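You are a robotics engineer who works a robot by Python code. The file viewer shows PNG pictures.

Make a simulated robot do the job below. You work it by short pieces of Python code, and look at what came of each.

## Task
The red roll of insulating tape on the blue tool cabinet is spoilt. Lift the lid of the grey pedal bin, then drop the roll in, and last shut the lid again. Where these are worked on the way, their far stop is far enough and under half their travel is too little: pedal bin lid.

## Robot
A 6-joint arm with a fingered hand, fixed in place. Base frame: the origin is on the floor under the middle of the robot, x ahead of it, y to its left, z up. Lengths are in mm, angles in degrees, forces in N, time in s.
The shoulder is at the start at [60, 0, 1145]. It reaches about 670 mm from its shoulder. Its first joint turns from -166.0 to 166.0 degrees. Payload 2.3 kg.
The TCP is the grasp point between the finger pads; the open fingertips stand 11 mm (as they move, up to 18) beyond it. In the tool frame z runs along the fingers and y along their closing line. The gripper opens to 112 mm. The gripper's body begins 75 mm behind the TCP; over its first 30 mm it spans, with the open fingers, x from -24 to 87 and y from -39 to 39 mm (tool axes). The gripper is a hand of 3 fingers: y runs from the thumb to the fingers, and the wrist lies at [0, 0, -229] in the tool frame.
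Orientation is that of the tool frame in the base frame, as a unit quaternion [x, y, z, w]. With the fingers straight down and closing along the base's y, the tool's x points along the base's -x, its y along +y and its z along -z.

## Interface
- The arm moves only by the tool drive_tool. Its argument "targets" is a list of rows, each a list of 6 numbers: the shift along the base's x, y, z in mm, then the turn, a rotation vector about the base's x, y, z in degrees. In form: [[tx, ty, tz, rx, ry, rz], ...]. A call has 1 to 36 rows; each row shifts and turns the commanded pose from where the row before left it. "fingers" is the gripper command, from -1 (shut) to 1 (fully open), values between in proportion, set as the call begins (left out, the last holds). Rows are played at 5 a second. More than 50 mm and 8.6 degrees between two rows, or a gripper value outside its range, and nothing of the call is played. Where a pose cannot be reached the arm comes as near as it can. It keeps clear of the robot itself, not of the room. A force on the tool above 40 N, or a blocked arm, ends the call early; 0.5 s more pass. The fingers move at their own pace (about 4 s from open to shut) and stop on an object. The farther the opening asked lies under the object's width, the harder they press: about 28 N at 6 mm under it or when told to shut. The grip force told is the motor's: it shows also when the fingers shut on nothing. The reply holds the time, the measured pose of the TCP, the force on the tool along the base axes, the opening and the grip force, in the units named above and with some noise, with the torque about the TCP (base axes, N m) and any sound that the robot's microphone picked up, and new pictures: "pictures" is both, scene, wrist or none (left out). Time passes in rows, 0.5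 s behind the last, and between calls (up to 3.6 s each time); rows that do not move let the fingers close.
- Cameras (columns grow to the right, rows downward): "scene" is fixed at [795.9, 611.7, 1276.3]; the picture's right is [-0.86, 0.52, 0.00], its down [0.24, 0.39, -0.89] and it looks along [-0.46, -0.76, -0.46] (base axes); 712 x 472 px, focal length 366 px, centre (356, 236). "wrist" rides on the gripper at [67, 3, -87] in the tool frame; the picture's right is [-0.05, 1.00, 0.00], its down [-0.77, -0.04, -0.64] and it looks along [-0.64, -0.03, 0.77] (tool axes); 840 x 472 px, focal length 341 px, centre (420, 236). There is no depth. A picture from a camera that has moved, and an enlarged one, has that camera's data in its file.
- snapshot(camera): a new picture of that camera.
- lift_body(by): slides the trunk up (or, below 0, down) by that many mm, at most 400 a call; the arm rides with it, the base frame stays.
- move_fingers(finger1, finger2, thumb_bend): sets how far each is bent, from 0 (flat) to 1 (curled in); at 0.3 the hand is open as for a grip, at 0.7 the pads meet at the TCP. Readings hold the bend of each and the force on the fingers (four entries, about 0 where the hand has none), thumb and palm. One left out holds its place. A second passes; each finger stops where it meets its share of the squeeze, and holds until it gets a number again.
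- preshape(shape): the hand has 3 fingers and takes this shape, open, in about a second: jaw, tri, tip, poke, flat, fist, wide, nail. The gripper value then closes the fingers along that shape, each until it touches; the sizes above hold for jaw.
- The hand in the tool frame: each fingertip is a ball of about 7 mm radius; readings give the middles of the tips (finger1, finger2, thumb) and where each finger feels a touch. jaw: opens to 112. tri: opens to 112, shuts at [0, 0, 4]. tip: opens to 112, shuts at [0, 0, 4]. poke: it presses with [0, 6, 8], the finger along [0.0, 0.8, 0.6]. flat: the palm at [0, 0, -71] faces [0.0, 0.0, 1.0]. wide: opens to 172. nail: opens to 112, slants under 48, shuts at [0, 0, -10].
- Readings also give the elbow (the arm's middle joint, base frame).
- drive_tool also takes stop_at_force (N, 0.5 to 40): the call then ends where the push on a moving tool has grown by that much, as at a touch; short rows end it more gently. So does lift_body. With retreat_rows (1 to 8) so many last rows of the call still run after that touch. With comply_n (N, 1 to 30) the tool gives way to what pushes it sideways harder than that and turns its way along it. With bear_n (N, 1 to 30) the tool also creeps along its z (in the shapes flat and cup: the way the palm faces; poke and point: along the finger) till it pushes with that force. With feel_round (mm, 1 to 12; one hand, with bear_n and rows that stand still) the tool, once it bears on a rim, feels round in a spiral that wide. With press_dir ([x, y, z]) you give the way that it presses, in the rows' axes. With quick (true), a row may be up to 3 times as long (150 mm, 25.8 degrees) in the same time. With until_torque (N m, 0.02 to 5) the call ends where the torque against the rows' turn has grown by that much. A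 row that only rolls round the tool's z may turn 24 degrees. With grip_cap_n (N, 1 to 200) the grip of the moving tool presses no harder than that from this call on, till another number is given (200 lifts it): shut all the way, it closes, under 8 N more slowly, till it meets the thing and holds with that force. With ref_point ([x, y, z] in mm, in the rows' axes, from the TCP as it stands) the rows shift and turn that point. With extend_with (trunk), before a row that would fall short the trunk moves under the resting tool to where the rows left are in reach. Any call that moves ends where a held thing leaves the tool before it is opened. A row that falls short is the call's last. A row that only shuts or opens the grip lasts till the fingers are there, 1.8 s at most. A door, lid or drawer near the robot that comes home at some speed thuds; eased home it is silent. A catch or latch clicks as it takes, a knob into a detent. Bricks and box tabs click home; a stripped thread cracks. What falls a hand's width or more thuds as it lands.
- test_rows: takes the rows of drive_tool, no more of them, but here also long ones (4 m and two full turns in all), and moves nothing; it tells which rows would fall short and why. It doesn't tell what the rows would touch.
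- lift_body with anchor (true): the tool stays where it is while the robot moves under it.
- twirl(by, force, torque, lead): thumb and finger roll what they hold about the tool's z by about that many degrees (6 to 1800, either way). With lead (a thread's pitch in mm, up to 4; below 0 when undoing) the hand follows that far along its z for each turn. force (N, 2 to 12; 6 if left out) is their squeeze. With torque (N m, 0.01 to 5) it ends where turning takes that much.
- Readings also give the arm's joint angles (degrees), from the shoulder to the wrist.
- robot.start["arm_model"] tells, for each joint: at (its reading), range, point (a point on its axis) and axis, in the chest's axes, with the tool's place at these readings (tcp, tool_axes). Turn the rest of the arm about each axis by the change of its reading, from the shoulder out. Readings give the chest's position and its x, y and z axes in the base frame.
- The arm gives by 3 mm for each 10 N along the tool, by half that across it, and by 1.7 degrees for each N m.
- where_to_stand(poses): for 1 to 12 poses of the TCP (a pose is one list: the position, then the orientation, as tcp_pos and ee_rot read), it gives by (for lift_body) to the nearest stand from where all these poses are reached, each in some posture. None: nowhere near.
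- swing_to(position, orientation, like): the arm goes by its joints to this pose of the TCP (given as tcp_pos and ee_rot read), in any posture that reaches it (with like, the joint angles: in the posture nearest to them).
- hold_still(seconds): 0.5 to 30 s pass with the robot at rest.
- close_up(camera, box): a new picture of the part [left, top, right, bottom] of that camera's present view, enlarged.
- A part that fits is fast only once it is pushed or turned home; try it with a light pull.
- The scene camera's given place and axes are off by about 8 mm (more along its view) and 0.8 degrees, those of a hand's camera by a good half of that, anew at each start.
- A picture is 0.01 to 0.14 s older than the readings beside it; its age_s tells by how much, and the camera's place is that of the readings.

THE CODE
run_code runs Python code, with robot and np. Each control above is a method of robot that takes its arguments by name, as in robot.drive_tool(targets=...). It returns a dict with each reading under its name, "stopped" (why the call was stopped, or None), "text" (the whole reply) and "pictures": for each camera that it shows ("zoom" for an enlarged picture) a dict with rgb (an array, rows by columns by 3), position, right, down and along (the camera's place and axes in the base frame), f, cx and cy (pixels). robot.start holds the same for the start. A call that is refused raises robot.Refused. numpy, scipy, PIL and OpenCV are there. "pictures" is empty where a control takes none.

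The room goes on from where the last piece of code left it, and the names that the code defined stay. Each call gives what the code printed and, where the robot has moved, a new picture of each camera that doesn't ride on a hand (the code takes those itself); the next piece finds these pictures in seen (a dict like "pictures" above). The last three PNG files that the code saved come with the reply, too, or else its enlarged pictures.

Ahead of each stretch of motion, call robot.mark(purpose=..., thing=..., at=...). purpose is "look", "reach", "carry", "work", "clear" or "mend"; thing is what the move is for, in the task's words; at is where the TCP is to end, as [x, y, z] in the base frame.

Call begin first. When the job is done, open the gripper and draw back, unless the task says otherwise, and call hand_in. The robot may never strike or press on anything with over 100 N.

Request:
begin()

```text
The code runs in /workdir/runs/start0.
t: 0.0
tcp_pos: [250.9, -106.3, 1237.3]
ee_rot: [0.001, 1.0, 0.0, 0.001]
ft_force: [-0.3, 0.2, -0.7]
wrist_torque: [-0.02, 0.04, 0.0]
grip_width: 111.9
grasp_force: 0.1
shape: jaw
bend: [0.3, 0.3, 0.3]
finger forces: [0.1, 0.1, 0.0, 0.0, 0.0, 0.0]
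fingertips: [[9.9, 62.0, 4.8], [-10.2, 62.0, 4.6], [-0.7, -63.6, 4.7]]
joint angles: [29.4, -0.6, 0.0, 73.2, -51.8, 137.1, -171.2]
elbow: [85.3, -12.0, 1374.1]
trunk travel left (down, up): [-500.0, 90.0]
chest position: [-0.3, 0.2, 1144.7]
chest axes: [[1.0, -0.0002, 0.0008], [0.0002, 1.0, -0.0009], [-0.0008, 0.0009, 1.0]]
at 0 s; pictures: scene
```

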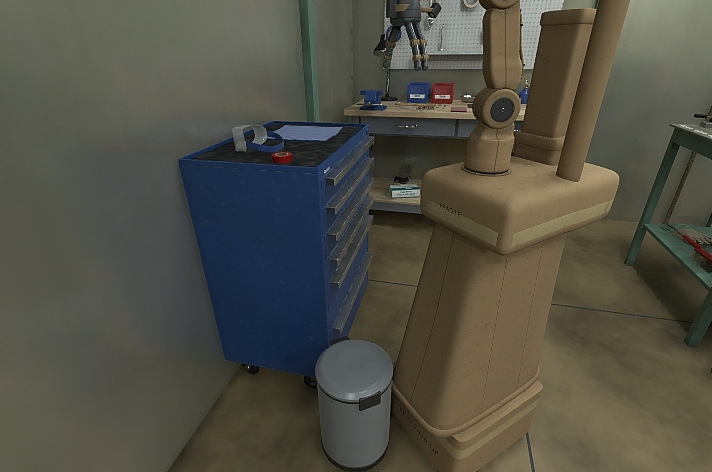

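```python
print(robot.start.keys())
print(robot.start['arm_model'])
for k,v in robot.start['pictures'].items():
    print(k,{a:b for a,b in v.items() if a!='rgb'})
from PIL import Image
r=robot.close_up(camera='scene',box=[290,320,440,472])
Image.fromarray(r['pictures']['zoom']['rgb']).save('a.png')
print({a:b for a,b in r['pictures']['zoom'].items() if a!='rgb'})
zb=r['pictures']['zoom']
r=robot.close_up(camera='scene',box=[210,105,350,185])
Image.fromarray(r['pictures']['zoom']['rgb']).save('b.png')
zt=r['pictures']['zoom']
print({a:b for a,b in r['pictures']['zoom'].items() if a!='rgb'})
r=robot.snapshot(camera='wrist')
w0=r['pictures']['wrist']
Image.fromarray(w0['rgb']).save('c.png')
print({a:b for a,b in w0.items() if a!='rgb'})
print(r['text'])
```

```text
dict_keys(['stopped', 'text', 't', 'tcp_pos', 'ee_rot', 'ft_force', 'wrist_torque', 'grip_width', 'grasp_force', 'shape', 'bend', 'finger forces', 'fingertips', 'joint angles', 'elbow', 'trunk travel left (down, up)', 'chest position', 'chest axes', 'pictures', 'arm_model'])
{'at': [29.42, -0.62, 0.0, 73.17, -51.81, 137.11, -171.21], 'range': [[-164.0, 164.0], [-84.0, 118.0], [0.0, 0.0], [2.0, 147.0], [-164.0, 164.0], [-164.0, 164.0], [-172.0, 172.0]], 'point': [[60.8, -0.9, -141.2], [60.9, -1.0, 0.1], [60.4, -0.7, 68.7], [85.1, -14.7, 229.1], [133.5, -42.0, 277.9], [252.9, -109.4, 320.8], [252.9, -109.3, 250.8]], 'axis': [[-0.0008, 0.0009, -1.0], [0.4912, 0.871, 0.0004], [0.0, 0.0, 0.0], [0.4912, 0.871, 0.0004], [0.8312, -0.4689, 0.2987], [0.8559, 0.1321, -0.5], [0.0, 0.0013, -1.0]], 'slides': [False, False, False, False, False, False, False], 'tcp': [252.9, -109.1, 92.1], 'tool_axes': [[-1.0, 0.001, 0.0], [0.001, 1.0, 0.0013], [0.0, 0.0013, -1.0]]}
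scene {'position': array([ 795.9,  611.7, 1276.3]), 'right': array([-0.8556,  0.5177,  0.    ]), 'down': array([ 0.2386,  0.3944, -0.8874]), 'along': array([-0.4594, -0.7593, -0.461 ]), 'f': 366.4, 'cx': 356.0, 'cy': 236.0, 'age_s': 0.122}
wrist {'position': array([ 183.4, -103.4, 1325.5]), 'right': array([ 4.790e-02,  9.989e-01, -6.000e-04]), 'down': array([ 0.7695, -0.0365,  0.6377]), 'along': array([ 0.6369, -0.031 , -0.7703]), 'f': 341.0, 'cx': 420.0, 'cy': 236.0, 'age_s': 0.136}
{'position': array([ 795.9,  611.7, 1276.3]), 'right': array([-0.8556,  0.5177,  0.    ]), 'down': array([ 0.2386,  0.3944, -0.8874]), 'along': array([-0.4594, -0.7593, -0.461 ]), 'f': 1137.7, 'cx': 328.1, 'cy': -260.8, 'age_s': 0.122}
{'position': array([ 795.9,  611.7, 1276.3]), 'right': array([-0.8556,  0.5177,  0.    ]), 'down': array([ 0.2386,  0.3944, -0.8874]), 'along': array([-0.4594, -0.7593, -0.461 ]), 'f': 1863.3, 'cx': 742.5, 'cy': 698.8, 'age_s': 0.122}
{'position': array([ 183.4, -103.4, 1325.5]), 'right': array([ 4.790e-02,  9.989e-01, -6.000e-04]), 'down': array([ 0.7695, -0.0365,  0.6377]), 'along': array([ 0.6369, -0.031 , -0.7703]), 'f': 341.0, 'cx': 420.0, 'cy': 236.0, 'age_s': 0.136}
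taken
at 0 s; pictures: a.png, b.png, c.png
```

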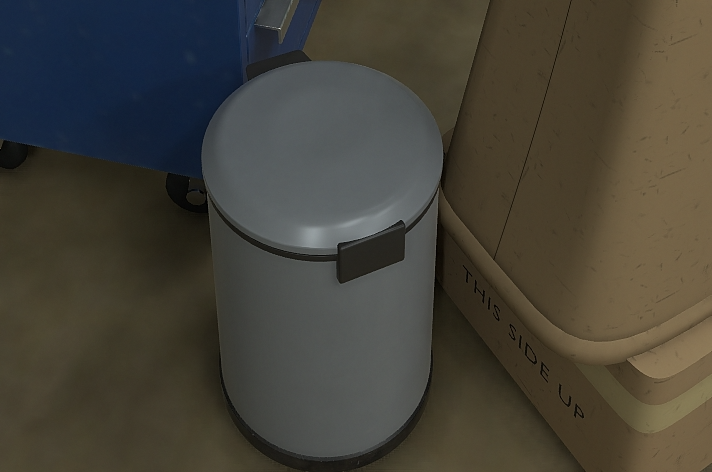

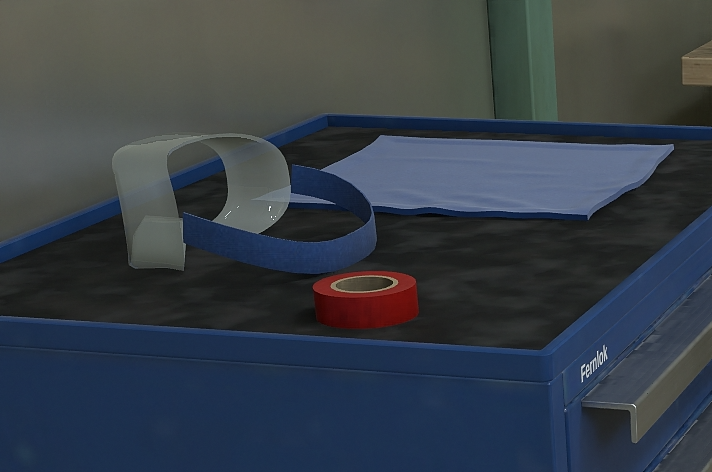

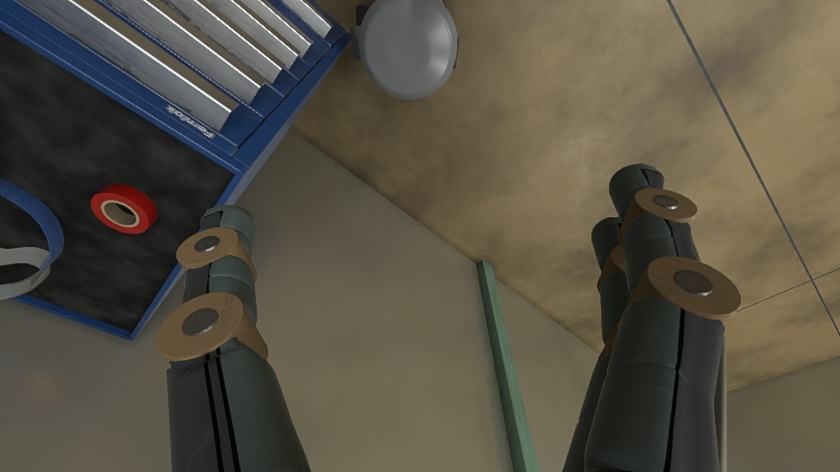

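```python
def zoom(cam,box,fn):
    r=robot.close_up(camera=cam,box=box); z=r['pictures']['zoom']
    Image.fromarray(z['rgb']).save(fn); print(fn,z['rgb'].shape,z['f'],z['cx'],z['cy']); return z
wb=zoom('wrist',[320,0,500,110],'a.png')
wt=zoom('wrist',[40,150,240,270],'b.png')
zb2=zoom('scene',[300,330,420,420],'c.png')
def ray(p,u,v):
    d=np.array(p['along'])+np.array(p['right'])*(u-p['cx'])/p['f']+np.array(p['down'])*(v-p['cy'])/p['f']
    return np.array(p['position'],float),d/np.linalg.norm(d)
def tri(*rs):
    A=np.zeros((3,3));b=np.zeros(3)
    for o,d in rs:
        M=np.eye(3)-np.outer(d,d);A+=M;b+=M@o
    x=np.linalg.solve(A,b)
    return x,[np.linalg.norm(np.cross(x-o,d)) for o,d in rs]
def proj(p,X):
    X=np.array(X,float)-p['position']
    z=X@p['along']
    return np.stack([p['cx']+p['f']*(X@p['right'])/z,p['cy']+p['f']*(X@p['down'])/z],-1)
def onz(p,u,v,z):
    o,d=ray(p,u,v); return o+d*(z-o[2])/d[2]
```

```text
a.png (472, 840, 3) 1463.2 462.9 1012.7
b.png (472, 840, 3) 1341.3 1521.3 338.3
c.png (472, 712, 3) 1921.4 335.0 -493.0
at 0 s; pictures: a.png, b.png, c.png
```

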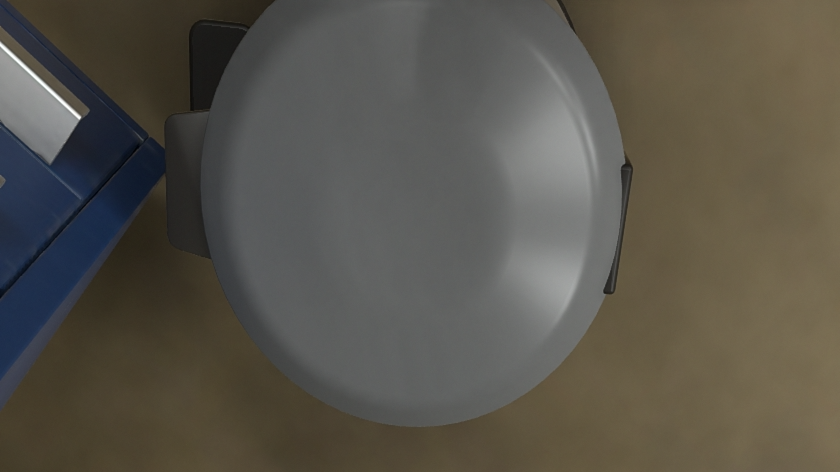

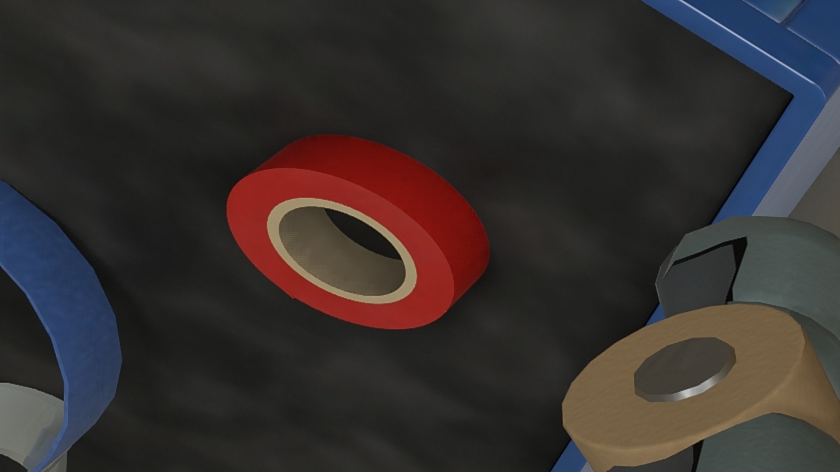

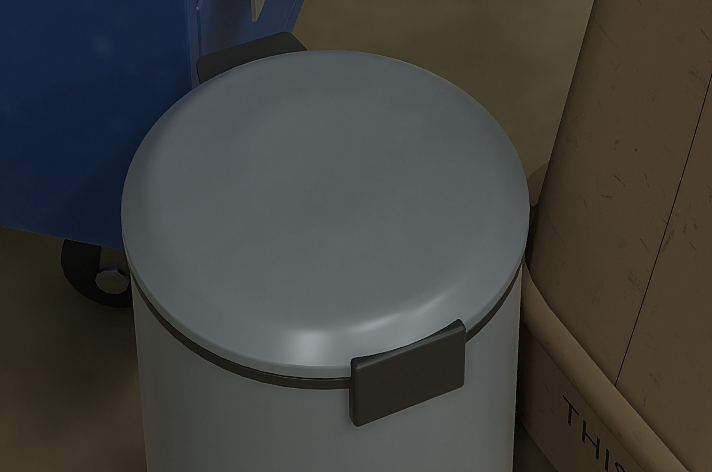

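```python
np.set_printoptions(precision=1,suppress=True)
for n,a,b in [('tab-x',(167,115),(290,32)),('tab+x',(170,246),(196,60)),('hinge-x',(628,166),(462,321)),('hinge+x',(609,292),(353,361))]:
    print(n,tri(ray(wb,*a),ray(zb2,*b)))
print('roll',tri(ray(wt,342,250),ray(zt,364,284)))
print('cab corner',tri(ray(wt,826,94),ray(zt,549,355)))
s0=robot.start['pictures']['scene']
print('cab corner far',tri(ray(w0,133,340),ray(s0,179,160)))
print('cab corner bottom',tri(ray(w0,351,37),ray(s0,331,378)))
from scipy.optimize import least_squares
pw=[(201,180),(210,105),(247,30),(212,260),(250,340),(320,402),(420,427),(520,397),(580,335),(625,160),(605,80),(560,8)]
ps=[(121,210),(140,140),(200,83),(320,49),(420,68),(500,130),(529,210),(510,270),(320,370),(240,358),(170,315),(130,255)]
def res(p):
    o=[]
    for P,pts in((wb,pw),(zb2,ps)):
        for u,v in pts:
            X=onz(P,u,v,p[2]);o.append(np.hypot(X[0]-p[0],X[1]-p[1])-p[3])
    return o
s=least_squares(res,[350,-130,340,120]);print(s.x,s.fun)
# bin foot
for uv in [(221,385),(250,445),(300,468),(360,465),(410,432),(432,380)]:
    print(onz(zb,*uv,0))
```

```text
tab-x (array([ 306.9, -274.5,  345.6]), [np.float64(9.670308946130936), np.float64(9.670308946130897)])
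tab+x (array([ 374.6, -284.7,  345.5]), [np.float64(9.804652352465434), np.float64(9.804652352465515)])
hinge-x (array([344.8,  -9.9, 353.4]), [np.float64(8.871857440054223), np.float64(8.871857440054262)])
hinge+x (array([412. , -19.9, 353.1]), [np.float64(8.876942840205599), np.float64(8.876942840205695)])
roll (array([ 410. , -483.7,  978.4]), [np.float64(5.898547785055279), np.float64(5.898547785055453)])
cab corner (array([ 367. , -315.6,  969.9]), [np.float64(6.102853261644719), np.float64(6.102853261644756)])
cab corner far (array([ 689.2, -641.5,  966.2]), [np.float64(8.157798465606428), np.float64(8.157798465606598)])
cab corner bottom (array([ 361.6, -318. ,  122.9]), [np.float64(12.20702343359108), np.float64(12.20702343359135)])
[ 360.1 -137.8  345.5  127.4] [ 2.3  0.4 -3.   5.6  9.5 10.7  9.1  5.6 -0.1 -5.9 -7.3 -7.5 -9.6 -9.4
 -8.4 -3.   1.2  4.6  8.2  6.5  2.8  0.7 -4.4 -8.5]
[ 473.9 -161.1    0. ]
[477.1 -82.5   0. ]
[442.  -32.3   0. ]
[384.4  -1.1  -0. ]
[317.1  -2.5   0. ]
[260.4 -39.    0. ]
at 0 s; pictures: none, as the robot has not moved
```

```python
zh=zoom('scene',[350,0,470,80],'a.png')
wc=zoom('wrist',[180,0,400,180],'b.png')
zc=zoom('scene',[290,120,420,380],'c.png')
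for uv in [(425,172),(510,205),(617,173)]: print(onz(s0,*uv,1004))
from scipy.spatial.transform import Rotation as Rot
R0=Rot.from_quat(robot.start['ee_rot']).as_matrix();p0=np.array(robot.start['tcp_pos'])
def tool_pt(uv,x):
    o,d=ray(w0,*uv);o=R0.T@(o-p0);d=R0.T@d
    return o+d*(x-o[0])/d[0]
for uv,x in [((200,322),10),((207,244),9),((227,225),0),((693,283),20),((666,202),19),((637,185),10),((157,340),10),((242,310),10),((177,255),9),((238,240),9)]: print(uv,tool_pt(uv,x))
```

```text
a.png (472, 712, 3) 2161.6 37.4 1392.4
b.png (472, 840, 3) 894.2 760.9 618.8
c.png (472, 712, 3) 665.1 357.8 210.6
[ 206.6  -38.5 1004. ]
[ 203.8  205.9 1004. ]
[-184.  207. 1004.]
(200, 322) [ 10.  -46.2 -44.6]
(207, 244) [  9.  -58.3 -17.7]
(227, 225) [  0.  -65.7   2.9]
(693, 283) [ 20.   49.3 -46.7]
(666, 202) [ 19.   59.5 -20.1]
(637, 185) [10.  66.6  2.2]
(157, 340) [ 10.  -52.9 -48.7]
(242, 310) [ 10.  -38.4 -41.7]
(177, 255) [  9.  -64.4 -21.9]
(238, 240) [  9.  -50.2 -16.5]
at 0 s; pictures: a.png, b.png, c.png
```

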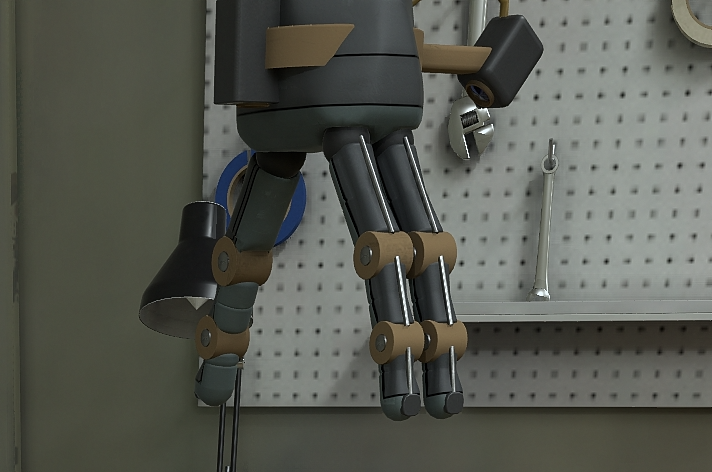

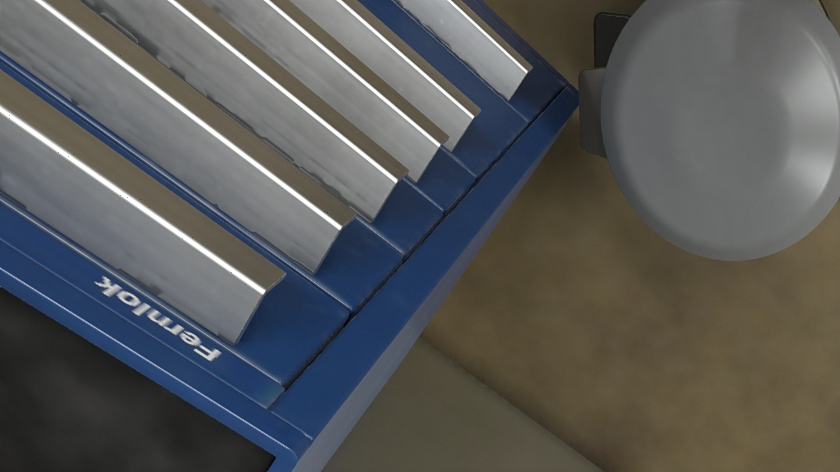

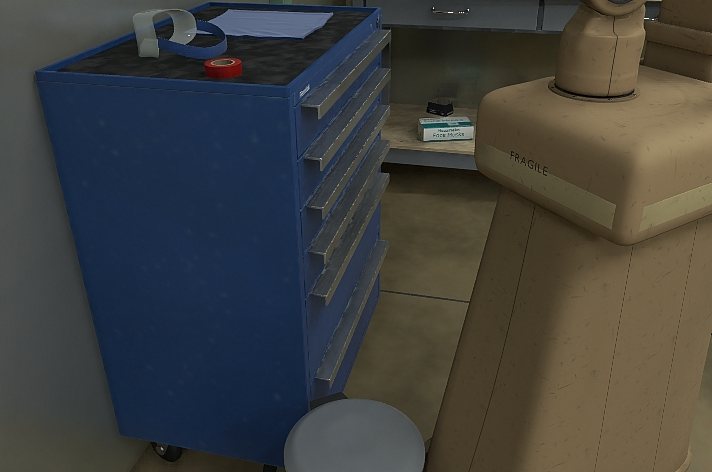

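```python
obs={ # name: list of (cam kind, picture, uv)
'tab-':[('w',wb,(167,115)),('s',zb2,(290,32))],
'tab+':[('w',wb,(170,246)),('s',zb2,(196,60))],
'hin-':[('w',wb,(628,166)),('s',zb2,(462,321))],
'hin+':[('w',wb,(609,292)),('s',zb2,(353,361))],
'roll':[('w',wt,(342,250)),('s',zt,(364,284))],
'cc':[('w',wt,(826,94)),('s',zt,(549,355))],
'h1':[('w',wc,(266,293)),('s',zc,(318,107))],
'h2':[('w',wc,(342,226)),('s',zc,(320,160))],
'h3':[('w',wc,(397,181)),('s',zc,(323,209))],
'h4':[('w',wc,(440,146)),('s',zc,(325,255))],
'h5':[('w',wc,(474,118)),('s',zc,(326,296))],
'h6':[('w',wc,(527,72)),('s',zc,(331,381))],
}
def corr(p,c):
    B=np.stack([p['right'],p['down'],p['along']],1)
    B2=B@Rot.from_rotvec(np.radians(c[3:6])).as_matrix()
    q=dict(p);q['position']=p['position']+B@c[:3];q['right'],q['down'],q['along']=B2.T
    return q
def BA(obs,extra=None):
    names=list(obs)
    X0=np.concatenate([tri(*[ray(p,*uv) for k,p,uv in obs[n]])[0] for n in names])
    def res(x):
        cs={'s':x[:6],'w':x[6:12]};o=list(x[:3]/[5,5,8])+list(x[3:6]/0.5)+list(x[6:9]/[3,3,4])+list(x[9:12]/0.3)
        P={n:x[12+3*i:15+3*i] for i,n in enumerate(names)}
        for n in names:
            for k,p,uv in obs[n]:
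                dist=np.linalg.norm(P[n]-p['position'])
                sig=np.hypot(1.5/p['f'],np.hypot(0.002,1.0/dist) if k=='w' else 0.0005)
                o+=list((proj(corr(p,cs[k]),P[n])-uv)/p['f']/sig)
        if extra: o+=extra(cs,P)
        return np.array(o)
    s=least_squares(res,np.r_[np.zeros(12),X0])
    return s.x[:6],s.x[6:12],{n:s.x[12+3*i:15+3*i] for i,n in enumerate(names)},s
def ex(cs,P):
    o=[]
    for i in range(2,7): o+=list((P['h%d'%i]-P['h1'])[:2]/1.0)
    return o
cS,cW,P,s=BA(obs,ex)
print(np.round(cS,2).tolist(),np.round(cW,2).tolist(),s.cost)
for n in P: print(n,P[n])
def res(p):
    o=[]
    for Pp,pts in((corr(wb,cW),pw),(corr(zb2,cS),ps)):
        for u,v in pts:
            X=onz(Pp,u,v,p[2]);o.append(np.hypot(X[0]-p[0],X[1]-p[1])-p[3])
    return o
s=least_squares(res,[350,-130,340,120]);print(s.x,s.fun)
print('handle line',onz(corr(wc,cW),0,109,P['h1'][2]),onz(corr(zc,cS),390,31,P['h1'][2]))
am=robot.start['arm_model']
Q0=np.array(am['at']);PT=np.array(am['point']);AX=np.array(am['axis']);RG=np.array(am['range'])
def fk(q,chest):
    R=np.eye(3);t=np.zeros(3);pts=[]
    for i in range(7):
        pts.append(R@PT[i]+t)
        if i==2: continue
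        Ri=Rot.from_rotvec(AX[i]/np.linalg.norm(AX[i])*np.radians(q[i]-Q0[i])).as_matrix()
        t=t+R@(PT[i]-Ri@PT[i]);R=R@Ri
    c=np.array([0,0,chest])
    return R@np.array(am['tcp'])+t+c,R@np.array(am['tool_axes']).T,np.array(pts)+c
idx=[0,1,3,4,5,6]
def ik(p,R,chest,q0):
    def f(x):
        q=np.zeros(7);q[idx]=x;a,b,_=fk(q,chest)
        return np.r_[a-p,Rot.from_matrix(b@R.T).as_rotvec()*300]
    s=least_squares(f,np.clip(np.array(q0)[idx],RG[idx,0]+.01,RG[idx,1]-.01),bounds=(RG[idx,0],RG[idx,1]))
    q=np.zeros(7);q[idx]=s.x;return q,np.linalg.norm(s.fun)
print(fk(Q0,1145)[0])
```

```text
[-1.78, -0.75, -0.22, 0.07, -0.57, 0.44] [0.39, -0.56, -0.24, -0.01, 0.08, 0.07] 2.427934401649282
tab- [ 314.  -278.8  345.6]
tab+ [ 381.8 -288.9  345.5]
hin- [351.2 -13.6 354. ]
hin+ [418.6 -23.5 353.7]
roll [ 415.6 -490.   977.8]
cc [ 371.9 -319.5  969.3]
h1 [ 314.6 -330.6  924.2]
h2 [ 314.4 -330.7  828.4]
h3 [ 314.4 -330.6  734.5]
h4 [ 314.6 -330.6  639.2]
h5 [ 314.6 -330.5  546.9]
h6 [ 314.3 -330.5  336. ]
[ 368.3 -140.2  348.   126.7] [-1.   0.2  0.2 -0.6  0.8  0.8  0.2  0.1 -1.8  0.2  1.3  2.6 -0.7  1.
  0.9  0.8 -0.8 -2.1 -0.1 -1.4  0.4  1.1 -0.6 -1.5]
handle line [ 238.6 -406.3  924.2] [ -96.8 -741.7  924.2]
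[ 252.9 -109.1 1237.1]
at 0 s; pictures: none, as the robot has not moved
```

```python
Z=np.array([0,0,1.])
G=dict(H=np.array([385.,-19.,342.]),head=-8.4)
def axes():
    h=np.radians(G['head']);a=np.array([np.cos(h),np.sin(h),0]);f=np.array([np.sin(h),-np.cos(h),0]);return a,f
def lidpose(th,u,r,n,phi,t):
    """TCP at u along hinge, r from hinge, n over lid plane; hand heading phi, tilt t"""
    a,f=axes();th,phi,t=np.radians([th,phi,t])
    F=f*np.cos(th)+Z*np.sin(th);N=-f*np.sin(th)+Z*np.cos(th)
    h=np.cos(phi)*a-np.sin(phi)*F
    z=-np.cos(t)*N+np.sin(t)*h;y=np.sin(t)*N+np.cos(t)*h
    return G['H']+u*a+r*F+n*N,np.stack([np.cross(y,z),y,z],1)
def interp(A,B,n):
    rv=Rot.from_matrix(B[1]@A[1].T).as_rotvec()
    return [(A[0]+(B[0]-A[0])*s,Rot.from_rotvec(rv*s).as_matrix()@A[1]) for s in np.arange(1,n+1)/n]
def cabdist(X):
    n=np.array([-.7071,.7071]);m=np.array([.7071,.7071])
    def box(c,zt):
        d=np.array([(X[:2]-c)@n,(X[:2]-c)@m,X[2]-zt]);return np.linalg.norm(np.maximum(d,0))+min(d.max(),0)
    return min(box(np.array([314.5,-330.5]),926),box(np.array([372,-319.5]),970))
def check(path,chest,q):
    for p,R in path:
        q,e=ik(p,R,chest,q);_,_,pts=fk(q,chest)
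        hp=[p+R@np.array([x,y,z]) for x in(-24,87) for y in(-39,39) for z in(-75,-110)]+[p+R@np.array([x,y,11]) for x in(-19,19) for y in(-30,30)]
        print(p,q[idx],'err %.1f'%e,'hand %.0f wrist %.0f elbow %.0f'%(min(map(cabdist,hp)),cabdist(pts[5]),cabdist(pts[3])))
    return q
g=lidpose(0,-24,259,1,30,65)
pre=(g[0]-65*g[1][:,2],g[1])
A=(p0-[0,0,500],R0)
q=check(interp(A,pre,10)+[g],645,Q0)
print()
q=check([lidpose(th,-24,259,1,30+30*th/90,65+20*th/90) for th in range(0,111,10)],645,q)
```

```text
[ 252.7 -125.   700.6] [  39.8   -2.4   86.   -33.3  118.9 -163.1] err 0.0 hand 162 wrist 200 elbow 395
[ 254.4 -143.7  663.9] [  49.3   -0.2   94.9  -19.9  105.8 -161.4] err 0.0 hand 139 wrist 174 elbow 386
[ 256.2 -162.4  627.3] [  57.5    4.7  101.1   -8.7   95.7 -162.6] err 0.0 hand 121 wrist 158 elbow 367
[ 258.  -181.1  590.6] [  64.4   12.1  104.7    1.3   88.  -165.5] err 0.0 hand 111 wrist 149 elbow 340
[ 259.8 -199.9  553.9] [  70.2   21.5  105.4   10.1   82.8 -169.5] err 0.0 hand 102 wrist 142 elbow 311
[ 261.5 -218.6  517.2] [  74.3   32.3  102.7   17.3   80.2 -172. ] err 5.3 hand 94 wrist 135 elbow 283
[ 263.3 -237.3  480.5] [  77.2   44.1   95.8   22.2   80.6 -172. ] err 16.3 hand 81 wrist 125 elbow 259
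[ 265.1 -256.   443.8] [  80.2   57.4   85.3   25.5   83.9 -172. ] err 23.2 hand 68 wrist 118 elbow 241
[ 266.9 -274.7  407.2] [  83.4   72.5   70.9   27.8   89.7 -172. ] err 23.4 hand 55 wrist 117 elbow 234
[ 268.6 -293.4  370.5] [  86.8   89.5   52.6   29.8   97.2 -172. ] err 13.7 hand 33 wrist 127 elbow 242
[ 323.4 -271.7  343. ] [  78.2   93.    54.9   41.5   88.3 -172. ] err 9.4 hand 34 wrist 108 elbow 223

[ 323.4 -271.7  343. ] [  78.2   93.    54.9   41.5   88.3 -172. ] err 9.4 hand 34 wrist 108 elbow 223
[ 324.  -267.7  388. ] [  75.6   79.3   64.9   39.6   84.6 -172. ] err 32.5 hand 41 wrist 87 elbow 214
[ 325.8 -255.9  431.5] [  72.1   62.5   79.6   39.7   77.8 -172. ] err 48.1 hand 46 wrist 83 elbow 219
[ 328.6 -236.9  472.4] [  67.7   45.5   94.4   40.6   70.1 -172. ] err 53.9 hand 54 wrist 96 elbow 242
[ 332.4 -211.1  509.2] [  62.5   29.4  108.    42.1   62.2 -172. ] err 49.6 hand 69 wrist 123 elbow 280
[ 337.  -179.4  541. ] [  56.4   14.9  120.1   44.    54.2 -172. ] err 35.2 hand 97 wrist 159 elbow 328
[ 342.5 -142.7  566.8] [  49.2    2.8  130.6   46.9   45.7 -172. ] err 11.7 hand 135 wrist 201 elbow 375
[ 348.5 -102.2  585.7] [  35.7   -7.4  135.6   38.9   35.  -154.2] err 0.0 hand 181 wrist 244 elbow 415
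[354.8 -59.  597.2] [  14.6  -12.4  134.2    2.8   29.8 -106.7] err 0.0 hand 226 wrist 297 elbow 431
[361.4 -14.5 601. ] [ -6.9  -9.2 128.5 -32.7  40.4 -68.3] err 0.0 hand 272 wrist 358 elbow 419
[368.   30.  596.9] [-23.4   0.6 118.7 -48.3  56.4 -55.1] err 0.0 hand 317 wrist 422 elbow 409
[374.3  73.1 585. ] [-34.4  14.3 105.1 -55.3  71.8 -53.5] err 0.0 hand 361 wrist 485 elbow 420
at 0 s; pictures: none, as the robot has not moved
```

```python
def lidpose2(th,u,r,n,phi,t,rho):
    p,R=lidpose(th,u,r,n,phi,t);return p,R@Rot.from_rotvec([0,0,np.radians(rho)]).as_matrix()
RGs=RG.copy();RG[6]=[-300,300]
for phi in(10,20,30):
  for t in(55,65):
    for rho in(0,15):
        q=np.array([78,93,0,55,41,88,-172.]);o=[]
        for th in range(0,111,15):
            p,R=lidpose2(th,-24,261,1,phi+(60-phi)*(th/100)**2,t+(85-t)*th/100,rho)
            q,e=ik(p,R,645,q);o.append('%.0f/%.0f/%.0f%s'%(q[3],q[5],q[6],'!' if e>1 else ''))
        print(phi,t,rho,o)
RG[:]=RGs
def rollpose(p,head,t,rho=0):
    h=np.array([np.cos(np.radians(head)),np.sin(np.radians(head)),0]);t=np.radians(t)
    z=-np.cos(t)*Z+np.sin(t)*h;x=np.sin(t)*Z+np.cos(t)*h
    return np.array(p,float),np.stack([x,np.cross(z,x),z],1)@Rot.from_rotvec([0,0,np.radians(rho)]).as_matrix()
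for t in(45,50,55,60):
  for ch in(1045,1095,1145):
    print(t,ch,ik(*rollpose([415,-490,976],-54,t),ch,[54,70,0,40,0,40,80]))
print(robot.where_to_stand(poses=[list(g[0])+list(Rot.from_matrix(g[1]).as_quat())])['text'])
```

```text
10 55 0 ['98/63/-187', '119/66/-212', '135/70/-230', '147/65/-238!', '147/43/-219!', '147/7/-166!', '138/-34/-198', '111/-67/-196']
10 55 15 ['98/63/-172', '119/66/-197', '135/70/-215', '147/65/-223!', '147/43/-204!', '147/7/-151!', '138/-34/-183', '111/-67/-181']
10 65 0 ['91/76/-194', '113/77/-216', '131/78/-233', '145/73/-241', '147/52/-224!', '147/14/-178!', '139/-32/-201', '111/-68/-195']
10 65 15 ['91/76/-179', '113/77/-201', '131/78/-218', '145/73/-226', '147/52/-209!', '147/14/-163!', '139/-32/-186', '111/-68/-180']
20 55 0 ['86/66/-177', '110/63/-199', '128/61/-216', '142/56/-224', '147/39/-210!', '147/9/-144!', '136/-35/-204', '112/-66/-195']
20 55 15 ['86/66/-162', '110/63/-184', '128/61/-201', '142/56/-209', '147/39/-195!', '147/9/-129!', '136/-35/-189', '112/-66/-180']
20 65 0 ['78/78/-184', '103/74/-204', '123/71/-218', '139/64/-225', '147/47/-215!', '147/15/-163!', '136/-34/-207', '112/-67/-194']
20 65 15 ['78/78/-169', '103/74/-189', '123/71/-203', '139/64/-210', '147/47/-200!', '147/15/-148!', '136/-34/-192', '112/-67/-179']
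30 55 0 ['72/73/-170', '99/64/-187', '119/58/-201', '135/51/-207', '144/36/-196', '145/14/-126', '134/37/-48', '113/65/-49']
30 55 15 ['72/73/-155', '99/64/-172', '119/58/-186', '135/51/-192', '144/36/-181', '145/14/-111', '134/37/-33', '113/65/-34']
30 65 0 ['60/87/-176', '92/76/-192', '114/68/-205', '132/59/-210', '143/43/-201', '145/18/-145', '134/36/-50', '113/66/-49']
30 65 15 ['60/87/-161', '92/76/-177', '114/68/-190', '132/59/-195', '143/43/-186', '145/18/-130', '134/36/-35', '113/66/-34']
45 1045 (array([ 54.1,  70.8,   0. ,  15.5, -14.7,  55.9,  74.9]), np.float64(6.385015364841843))
45 1095 (array([ 54.1,  76.9,   0. ,  15.5, -12.8,  49.4,  76.8]), np.float64(0.012606256949849343))
45 1145 (array([54.1, 78.2,  0. , 26.4, -8.8, 35.2, 80.7]), np.float64(5.335568009255828e-13))
50 1045 (array([54.1, 61.4,  0. , 38. , -8.9, 35.4, 80.7]), np.float64(1.5926585899130434e-12))
50 1095 (array([54.1, 64.6,  0. , 45. , -5.6, 23.5, 83.7]), np.float64(1.1243967731354661e-12))
50 1145 (array([54.1, 71.1,  0. , 45.4, -3.4, 15.6, 85.6]), np.float64(2.015722262458179e-12))
55 1045 (array([54.1, 56.2,  0. , 52.7, -4.3, 18.6, 84.8]), np.float64(1.3519586867286687e-12))
55 1095 (array([54.1, 61.3,  0. , 56.1, -1.3,  8.6, 86.9]), np.float64(7.1380231573511066e-12))
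55 1145 (array([54.1, 68.8,  0. , 54.9,  5. ,  1.4, 84.2]), np.float64(1.3988315890852078e-12))
60 1045 (array([54.1, 53.8,  0. , 61.9,  0.6,  4.8, 87. ]), np.float64(4.473554743946732e-13))
60 1095 (array([54.1, 60.1,  0. , 63.6, -0.8, -4.3, 92.9]), np.float64(4.727967893317064e-11))
60 1145 (array([ 54.1,  68.3,   0. ,  61.2,   2. , -11. ,  93.4]), np.float64(2.126311714245735e-12))
by: None
at 0 s; pictures: scene
```

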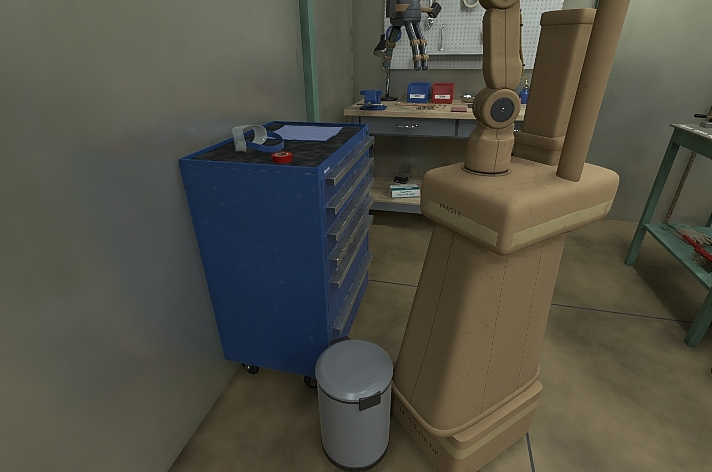

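```python
def P7(g): return [float(v) for v in list(g[0])+list(Rot.from_matrix(g[1]).as_quat())]
def row(A,B): return [float(v) for v in np.r_[B[0]-A[0],np.degrees(Rot.from_matrix(B[1]@A[1].T).as_rotvec())]]
import time
t0=time.time()
print(robot.test_rows(targets=[row((p0,R0),g)])['text'])
for phi in (15,35):
  for t in (0,30,45,55,65):
    o=[]
    for rho in (15,60,120,180):
        gg=lidpose2(0,-24,261,1,phi,t,rho)
        o.append(robot.where_to_stand(poses=[P7(gg)])['by'])
    print(phi,t,o,round(time.time()-t0))
```

```text
would fall short: row 1 (row 1: joint 6 at its end (1 is at the shoulder); short by 584.0 mm and 59.0 degrees; the last pose is in reach with the trunk moved by -450.0 mm; with extend_with the robot looks for a place from which the rows are in reach)
fingertips at the last pose, as now bent (base frame): [[349.0, -253.0, 397.0], [357.0, -271.0, 397.0], [303.0, -282.0, 284.0]]
15 0 [-400.0, -400.0, -400.0, -400.0] 0
15 30 [-400.0, -400.0, -400.0, -400.0] 1
15 45 [-400.0, -400.0, -400.0, -400.0] 1
15 55 [-400.0, -400.0, -400.0, -400.0] 1
15 65 [None, None, None, None] 1
35 0 [-400.0, -400.0, -400.0, -400.0] 1
35 30 [-400.0, -400.0, -400.0, -400.0] 2
35 45 [None, None, None, None] 2
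35 55 [None, None, None, None] 2
35 65 [None, None, None, None] 2
at 0 s; pictures: scene
```

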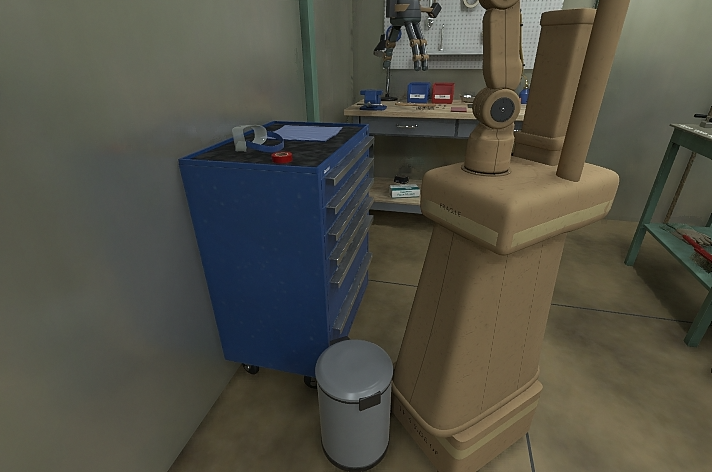

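```python
def lidframe(th):
    a,f=axes();th=np.radians(th)
    return np.stack([a,f*np.cos(th)+Z*np.sin(th),-f*np.sin(th)+Z*np.cos(th)],1)
THUMB=np.array([0,-19,5.]);F1=np.array([10,18,5.]);F2=np.array([-10,18,5.])
def handR(th):
    Ra=lidpose2(0,0,0,0,35,55,20)[1];Rb=lidpose2(100,0,0,0,75,85,0)[1]
    return Rot.from_rotvec(Rot.from_matrix(Rb@Ra.T).as_rotvec()*th/100).as_matrix()@Ra
def hold(th,u=-22,r=259,n=-8):
    R=handR(th);return G['H']+lidframe(th)@np.array([u,r,n])-R@THUMB,R
q=np.array([78,93,0,55,41,88,-160.])
for th in range(0,111,10):
    g=hold(th);L=lidframe(th)
    q=check([g],655,q)
    print('     ',th,'f1',L.T@g[1]@(F1-THUMB),'f2',L.T@g[1]@(F2-THUMB),'cam',L.T@g[1]@(np.array([77,3,-87])-THUMB),'z',np.round(L.T@g[1][:,2],2).tolist())
```

```text
[ 333.8 -275.1  351.5] [  73.6   85.9   60.    39.    78.9 -145.6] err 0.0 hand 6 wrist 85 elbow 210
      0 f1 [19.8 -9.9 31.3] f2 [27.4  7.8 25.7] cam [-76.8 -25.3  91.3] z [0.67, -0.47, -0.57]
[ 335.1 -269.4  396.4] [  70.9   70.8   74.3   37.3   73.3 -147.7] err 0.0 hand 16 wrist 78 elbow 209
      10 f1 [ 19.2 -10.7  31.4] f2 [28.5  5.8 25. ] cam [-77.4 -13.5  93.3] z [0.61, -0.56, -0.56]
[ 337.2 -255.9  439.7] [  67.2   56.7   85.8   34.9   68.2 -147.5] err 0.0 hand 27 wrist 79 elbow 220
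      20 f1 [ 18.  -11.5  31.8] f2 [29.   3.7 24.8] cam [-78.4  -1.5  93.4] z [0.54, -0.64, -0.54]
[ 340.  -235.1  480.1] [  62.5   43.3   95.4   31.5   63.4 -145.1] err 0.0 hand 46 wrist 87 elbow 242
      30 f1 [ 16.  -12.   32.7] f2 [28.7  1.6 25.3] cam [-79.9  10.5  91.6] z [0.48, -0.72, -0.5]
[ 343.5 -207.7  516.4] [  56.1   30.7  103.3   26.6   59.2 -140. ] err 0.0 hand 65 wrist 103 elbow 273
      40 f1 [ 13.5 -12.2  33.7] f2 [27.8 -0.2 26.4] cam [-81.8  22.1  87.8] z [0.43, -0.78, -0.45]
[ 347.4 -174.3  547.4] [  47.7   19.3  109.2   19.5   55.7 -131.6] err 0.0 hand 95 wrist 131 elbow 312
      50 f1 [ 10.5 -12.   34.9] f2 [26.2 -1.6 28. ] cam [-84.   33.   82.1] z [0.38, -0.84, -0.4]
[ 351.8 -136.2  572.3] [  36.6    9.9  113.     9.1   53.5 -119.2] err 0.0 hand 139 wrist 178 elbow 350
      60 f1 [  7.1 -11.3  35.9] f2 [23.9 -2.5 29.8] cam [-86.5  43.   74.5] z [0.33, -0.88, -0.34]
[356.5 -94.3 590.3] [  22.6    3.7  114.4   -4.6   53.7 -103.5] err 0.0 hand 183 wrist 237 elbow 378
      70 f1 [  3.3 -10.2  36.8] f2 [21.2 -2.8 31.8] cam [-89.2  51.6  65.3] z [0.3, -0.91, -0.28]
[361.3 -50.  600.8] [  6.7   1.8 113.1 -19.8  57.4 -87.6] err 0.0 hand 233 wrist 299 elbow 390
      80 f1 [-0.7 -8.8 37.3] f2 [18.  -2.5 33.8] cam [-92.   58.6  54.6] z [0.27, -0.94, -0.22]
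[366.1  -4.6 603.5] [ -9.    4.8 109.2 -33.4  64.3 -75.7] err 0.0 hand 280 wrist 363 elbow 394
      90 f1 [-4.8 -7.3 37.3] f2 [14.4 -1.7 35.5] cam [-94.8  63.8  42.7] z [0.26, -0.95, -0.15]
[370.7  40.5 598.3] [-22.5  11.9 102.8 -43.6  72.7 -69.4] err 0.0 hand 327 wrist 429 elbow 402
      100 f1 [-8.8 -5.7 36.9] f2 [10.5 -0.5 36.9] cam [-97.6  66.7  29.9] z [0.26, -0.96, -0.09]
[375.   83.9 585.3] [-33.1  22.   93.8 -51.4  81.4 -68.3] err 0.0 hand 371 wrist 493 elbow 422
      110 f1 [-12.7  -4.3  35.9] f2 [ 6.5  1.  37.8] cam [-100.3   67.4   16.7] z [0.27, -0.96, -0.02]
at 0 s; pictures: none, as the robot has not moved
```

```python
def handR(th):
    Ra=lidpose2(0,0,0,0,22,55,18)[1];Rb=lidpose2(100,0,0,0,75,85,0)[1]
    return Rot.from_rotvec(Rot.from_matrix(Rb@Ra.T).as_rotvec()*th/100).as_matrix()@Ra
q=np.array([78,93,0,55,41,88,-160.])
check([hold(th) for th in range(0,101,10)],655,q)
def pose(r): return np.array(r['tcp_pos'],float),Rot.from_quat(r['ee_rot']).as_matrix()
def snap(fn,cam='wrist'):
    p=robot.snapshot(camera=cam)['pictures'][cam];Image.fromarray(p['rgb']).save(fn);return p
g=hold(0)
robot.mark(purpose='reach',thing='pedal bin lid',at=[float(v) for v in g[0]])
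r=robot.lift_body(by=-90);print(r['stopped'],r['tcp_pos'])
w1=snap('a.png');w1t=zoom('wrist',[0,190,220,340],'b.png')
r=robot.lift_body(by=-400);print(r['text'])
w2=snap('c.png')
```

```text
[ 332.9 -276.2  351.7] [  74.3   78.6   81.    60.    66.6 -155.6] err 0.0 hand 19 wrist 123 elbow 212
[ 334.6 -270.5  396.6] [  71.6   64.9   90.7   56.3   61.9 -155.3] err 0.0 hand 22 wrist 113 elbow 216
[ 337.1 -257.   439.9] [  67.9   51.7   99.    51.6   57.5 -153. ] err 0.0 hand 38 wrist 111 elbow 230
[ 340.3 -236.1  480.3] [  62.9   38.8  106.1   45.6   53.3 -148.4] err 0.0 hand 58 wrist 115 elbow 253
[ 344.  -208.5  516.6] [  56.3   26.7  111.7   37.6   49.8 -140.7] err 0.0 hand 75 wrist 126 elbow 286
[ 348.1 -175.   547.6] [  47.4   15.8  115.7   26.7   47.3 -129.5] err 0.0 hand 104 wrist 149 elbow 325
[ 352.5 -136.6  572.4] [  35.9    7.   117.7   12.4   46.6 -114.5] err 0.0 hand 144 wrist 191 elbow 360
[357.1 -94.6 590.3] [ 21.7   1.7 117.5  -4.5  48.9 -97.6] err 0.0 hand 186 wrist 245 elbow 384
[361.8 -50.2 600.7] [  5.8   0.8 115.  -20.9  54.9 -82.7] err 0.0 hand 233 wrist 304 elbow 394
[366.3  -4.7 603.4] [ -9.5   4.4 110.  -34.1  63.4 -73.2] err 0.0 hand 280 wrist 365 elbow 395
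[370.7  40.5 598.3] [-22.5  11.9 102.8 -43.6  72.7 -69.4] err 0.0 hand 327 wrist 429 elbow 402
None [249.7, -106.7, 1147.4]
b.png (472, 840, 3) 1073.0 1321.6 144.7
t: 6.8
tcp_pos: [251.1, -107.1, 748.0]
ee_rot: [0.001, 1.0, -0.001, 0.001]
ft_force: [-0.3, -0.5, 0.4]
wrist_torque: [-0.02, 0.02, 0.03]
grip_width: 111.9
grasp_force: 0.1
shape: jaw
bend: [0.3, 0.3, 0.3]
finger forces: [0.0, 0.0, 0.0, 0.0, 0.1, 0.0]
fingertips: [[9.9, 62.0, 4.8], [-10.2, 62.0, 4.6], [-0.7, -63.6, 4.7]]
joint angles: [29.3, -0.6, 0.0, 73.0, -52.0, 137.3, -171.3]
elbow: [83.2, -15.4, 881.8]
trunk travel left (down, up): [-10.0, 580.0]
chest position: [-1.1, 0.9, 654.7]
chest axes: [[1.0, 0.0, 0.0008], [0.0, 1.0, -0.0009], [-0.0008, 0.0009, 1.0]]
at 7 s; pictures: scene, a.png, b.png, c.png
```

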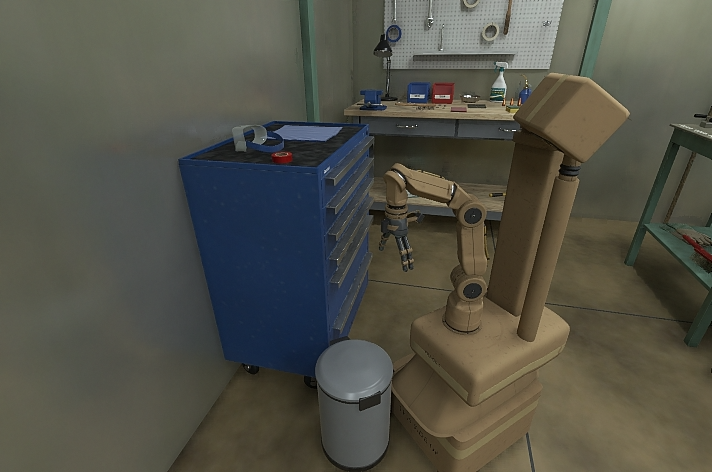

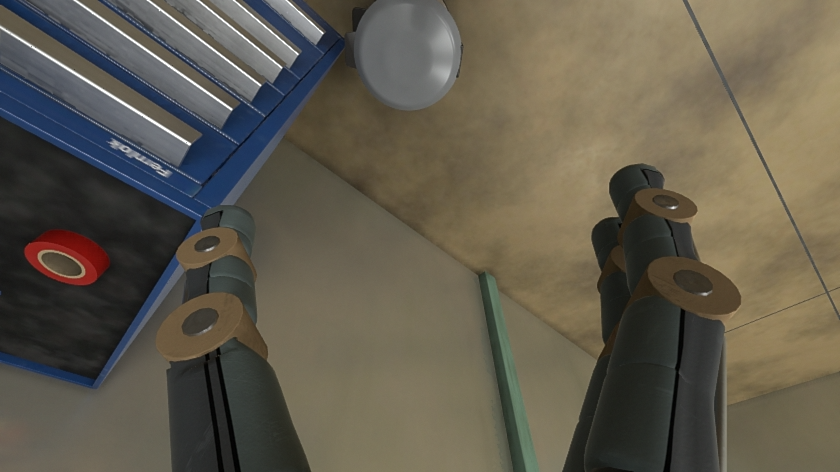

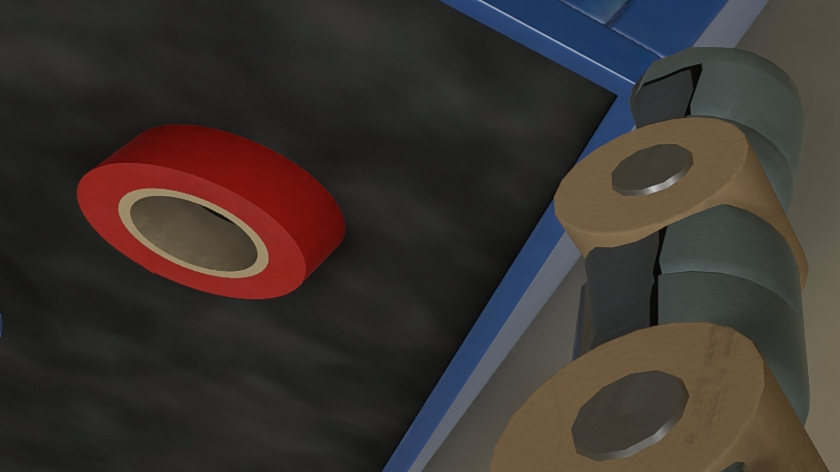

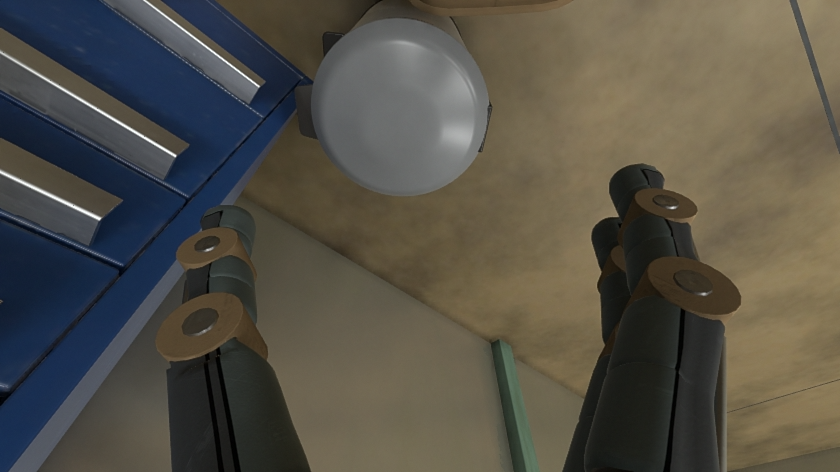

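```python
w2b=zoom('wrist',[220,10,520,200],'a.png')
for n in('tab-','tab+','hin-','hin+','h6'): print(n,proj(corr(w2b,cW),P[n]))
print(proj(corr(w1t,cW),P['roll']))
w2h=zoom('wrist',[440,90,530,170],'b.png')
w2t=zoom('wrist',[260,70,350,150],'c.png')
cur=pose(r)
g=hold(0);a,f=axes()
hdir=g[1][:,2].copy();hdir[2]=0;hdir/=np.linalg.norm(hdir)
pre=(g[0]-60*hdir+[0,0,25],g[1])
path=interp(cur,pre,14)
def rows(start,path):
    o=[];A=start
    for B in path:o.append(row(A,B));A=B
    return o
check(path,655,r['joint angles'])
print(robot.test_rows(targets=rows(cur,path+[g]))['text'])
```

```text
a.png (472, 840, 3) 847.1 544.2 561.4
tab- [235.8 188.7]
tab+ [250.8 307.8]
hin- [717.4 239.5]
hin+ [692.  351.3]
h6 [149.5 188.8]
[192.9 234.2]
b.png (472, 840, 3) 2011.9 36.5 861.4
c.png (472, 840, 3) 2011.9 1098.5 979.4
[ 252.8 -120.2  721.5] [  36.2   -1.9   82.3  -38.9  124.  -162.5] err 0.0 hand 169 wrist 210 elbow 394
[ 254.5 -133.3  695. ] [  42.8   -1.2   89.3  -28.7  113.5 -157.3] err 0.0 hand 151 wrist 188 elbow 391
[ 256.1 -146.4  668.4] [  48.7    0.8   95.1  -19.9  104.4 -154. ] err 0.0 hand 136 wrist 170 elbow 382
[ 257.8 -159.5  641.9] [  54.1    3.9   99.8  -12.1   96.4 -151.9] err 0.0 hand 125 wrist 158 elbow 370
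[ 259.5 -172.5  615.4] [  59.     8.   103.3   -4.6   89.4 -150.9] err 0.0 hand 118 wrist 151 elbow 354
[ 261.2 -185.6  588.9] [  63.3   13.1  105.8    2.5   83.3 -150.7] err 0.0 hand 113 wrist 146 elbow 336
[ 262.8 -198.7  562.3] [  67.2   19.   107.1    9.5   78.2 -151.3] err 0.0 hand 109 wrist 143 elbow 317
[ 264.5 -211.8  535.8] [  70.7   25.7  107.3   16.3   74.1 -152.5] err 0.0 hand 104 wrist 141 elbow 298
[ 266.2 -224.9  509.3] [  73.9   32.9  106.4   22.9   71.3 -154.1] err 0.0 hand 91 wrist 141 elbow 281
[ 267.9 -238.   482.8] [  76.6   40.5  104.3   29.1   69.5 -155.7] err 0.0 hand 80 wrist 142 elbow 266
[ 269.5 -251.1  456.2] [  79.1   48.4  101.1   34.9   68.8 -157. ] err 0.0 hand 71 wrist 144 elbow 254
[ 271.2 -264.2  429.7] [  81.2   56.5   96.7   40.    69.1 -157.8] err 0.0 hand 54 wrist 147 elbow 245
[ 272.9 -277.3  403.2] [  83.1   64.7   91.3   44.5   70.1 -157.7] err 0.0 hand 38 wrist 150 elbow 239
[ 274.6 -290.3  376.7] [  84.6   73.2   84.7   48.4   71.6 -156.6] err 0.0 hand 22 wrist 154 elbow 237
every row is in reach
fingertips at the last pose, as now bent (base frame): [[375.0, -277.0, 399.0], [376.0, -297.0, 394.0], [299.0, -266.0, 300.0]]
at 7 s; pictures: scene, a.png, b.png, c.png
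```

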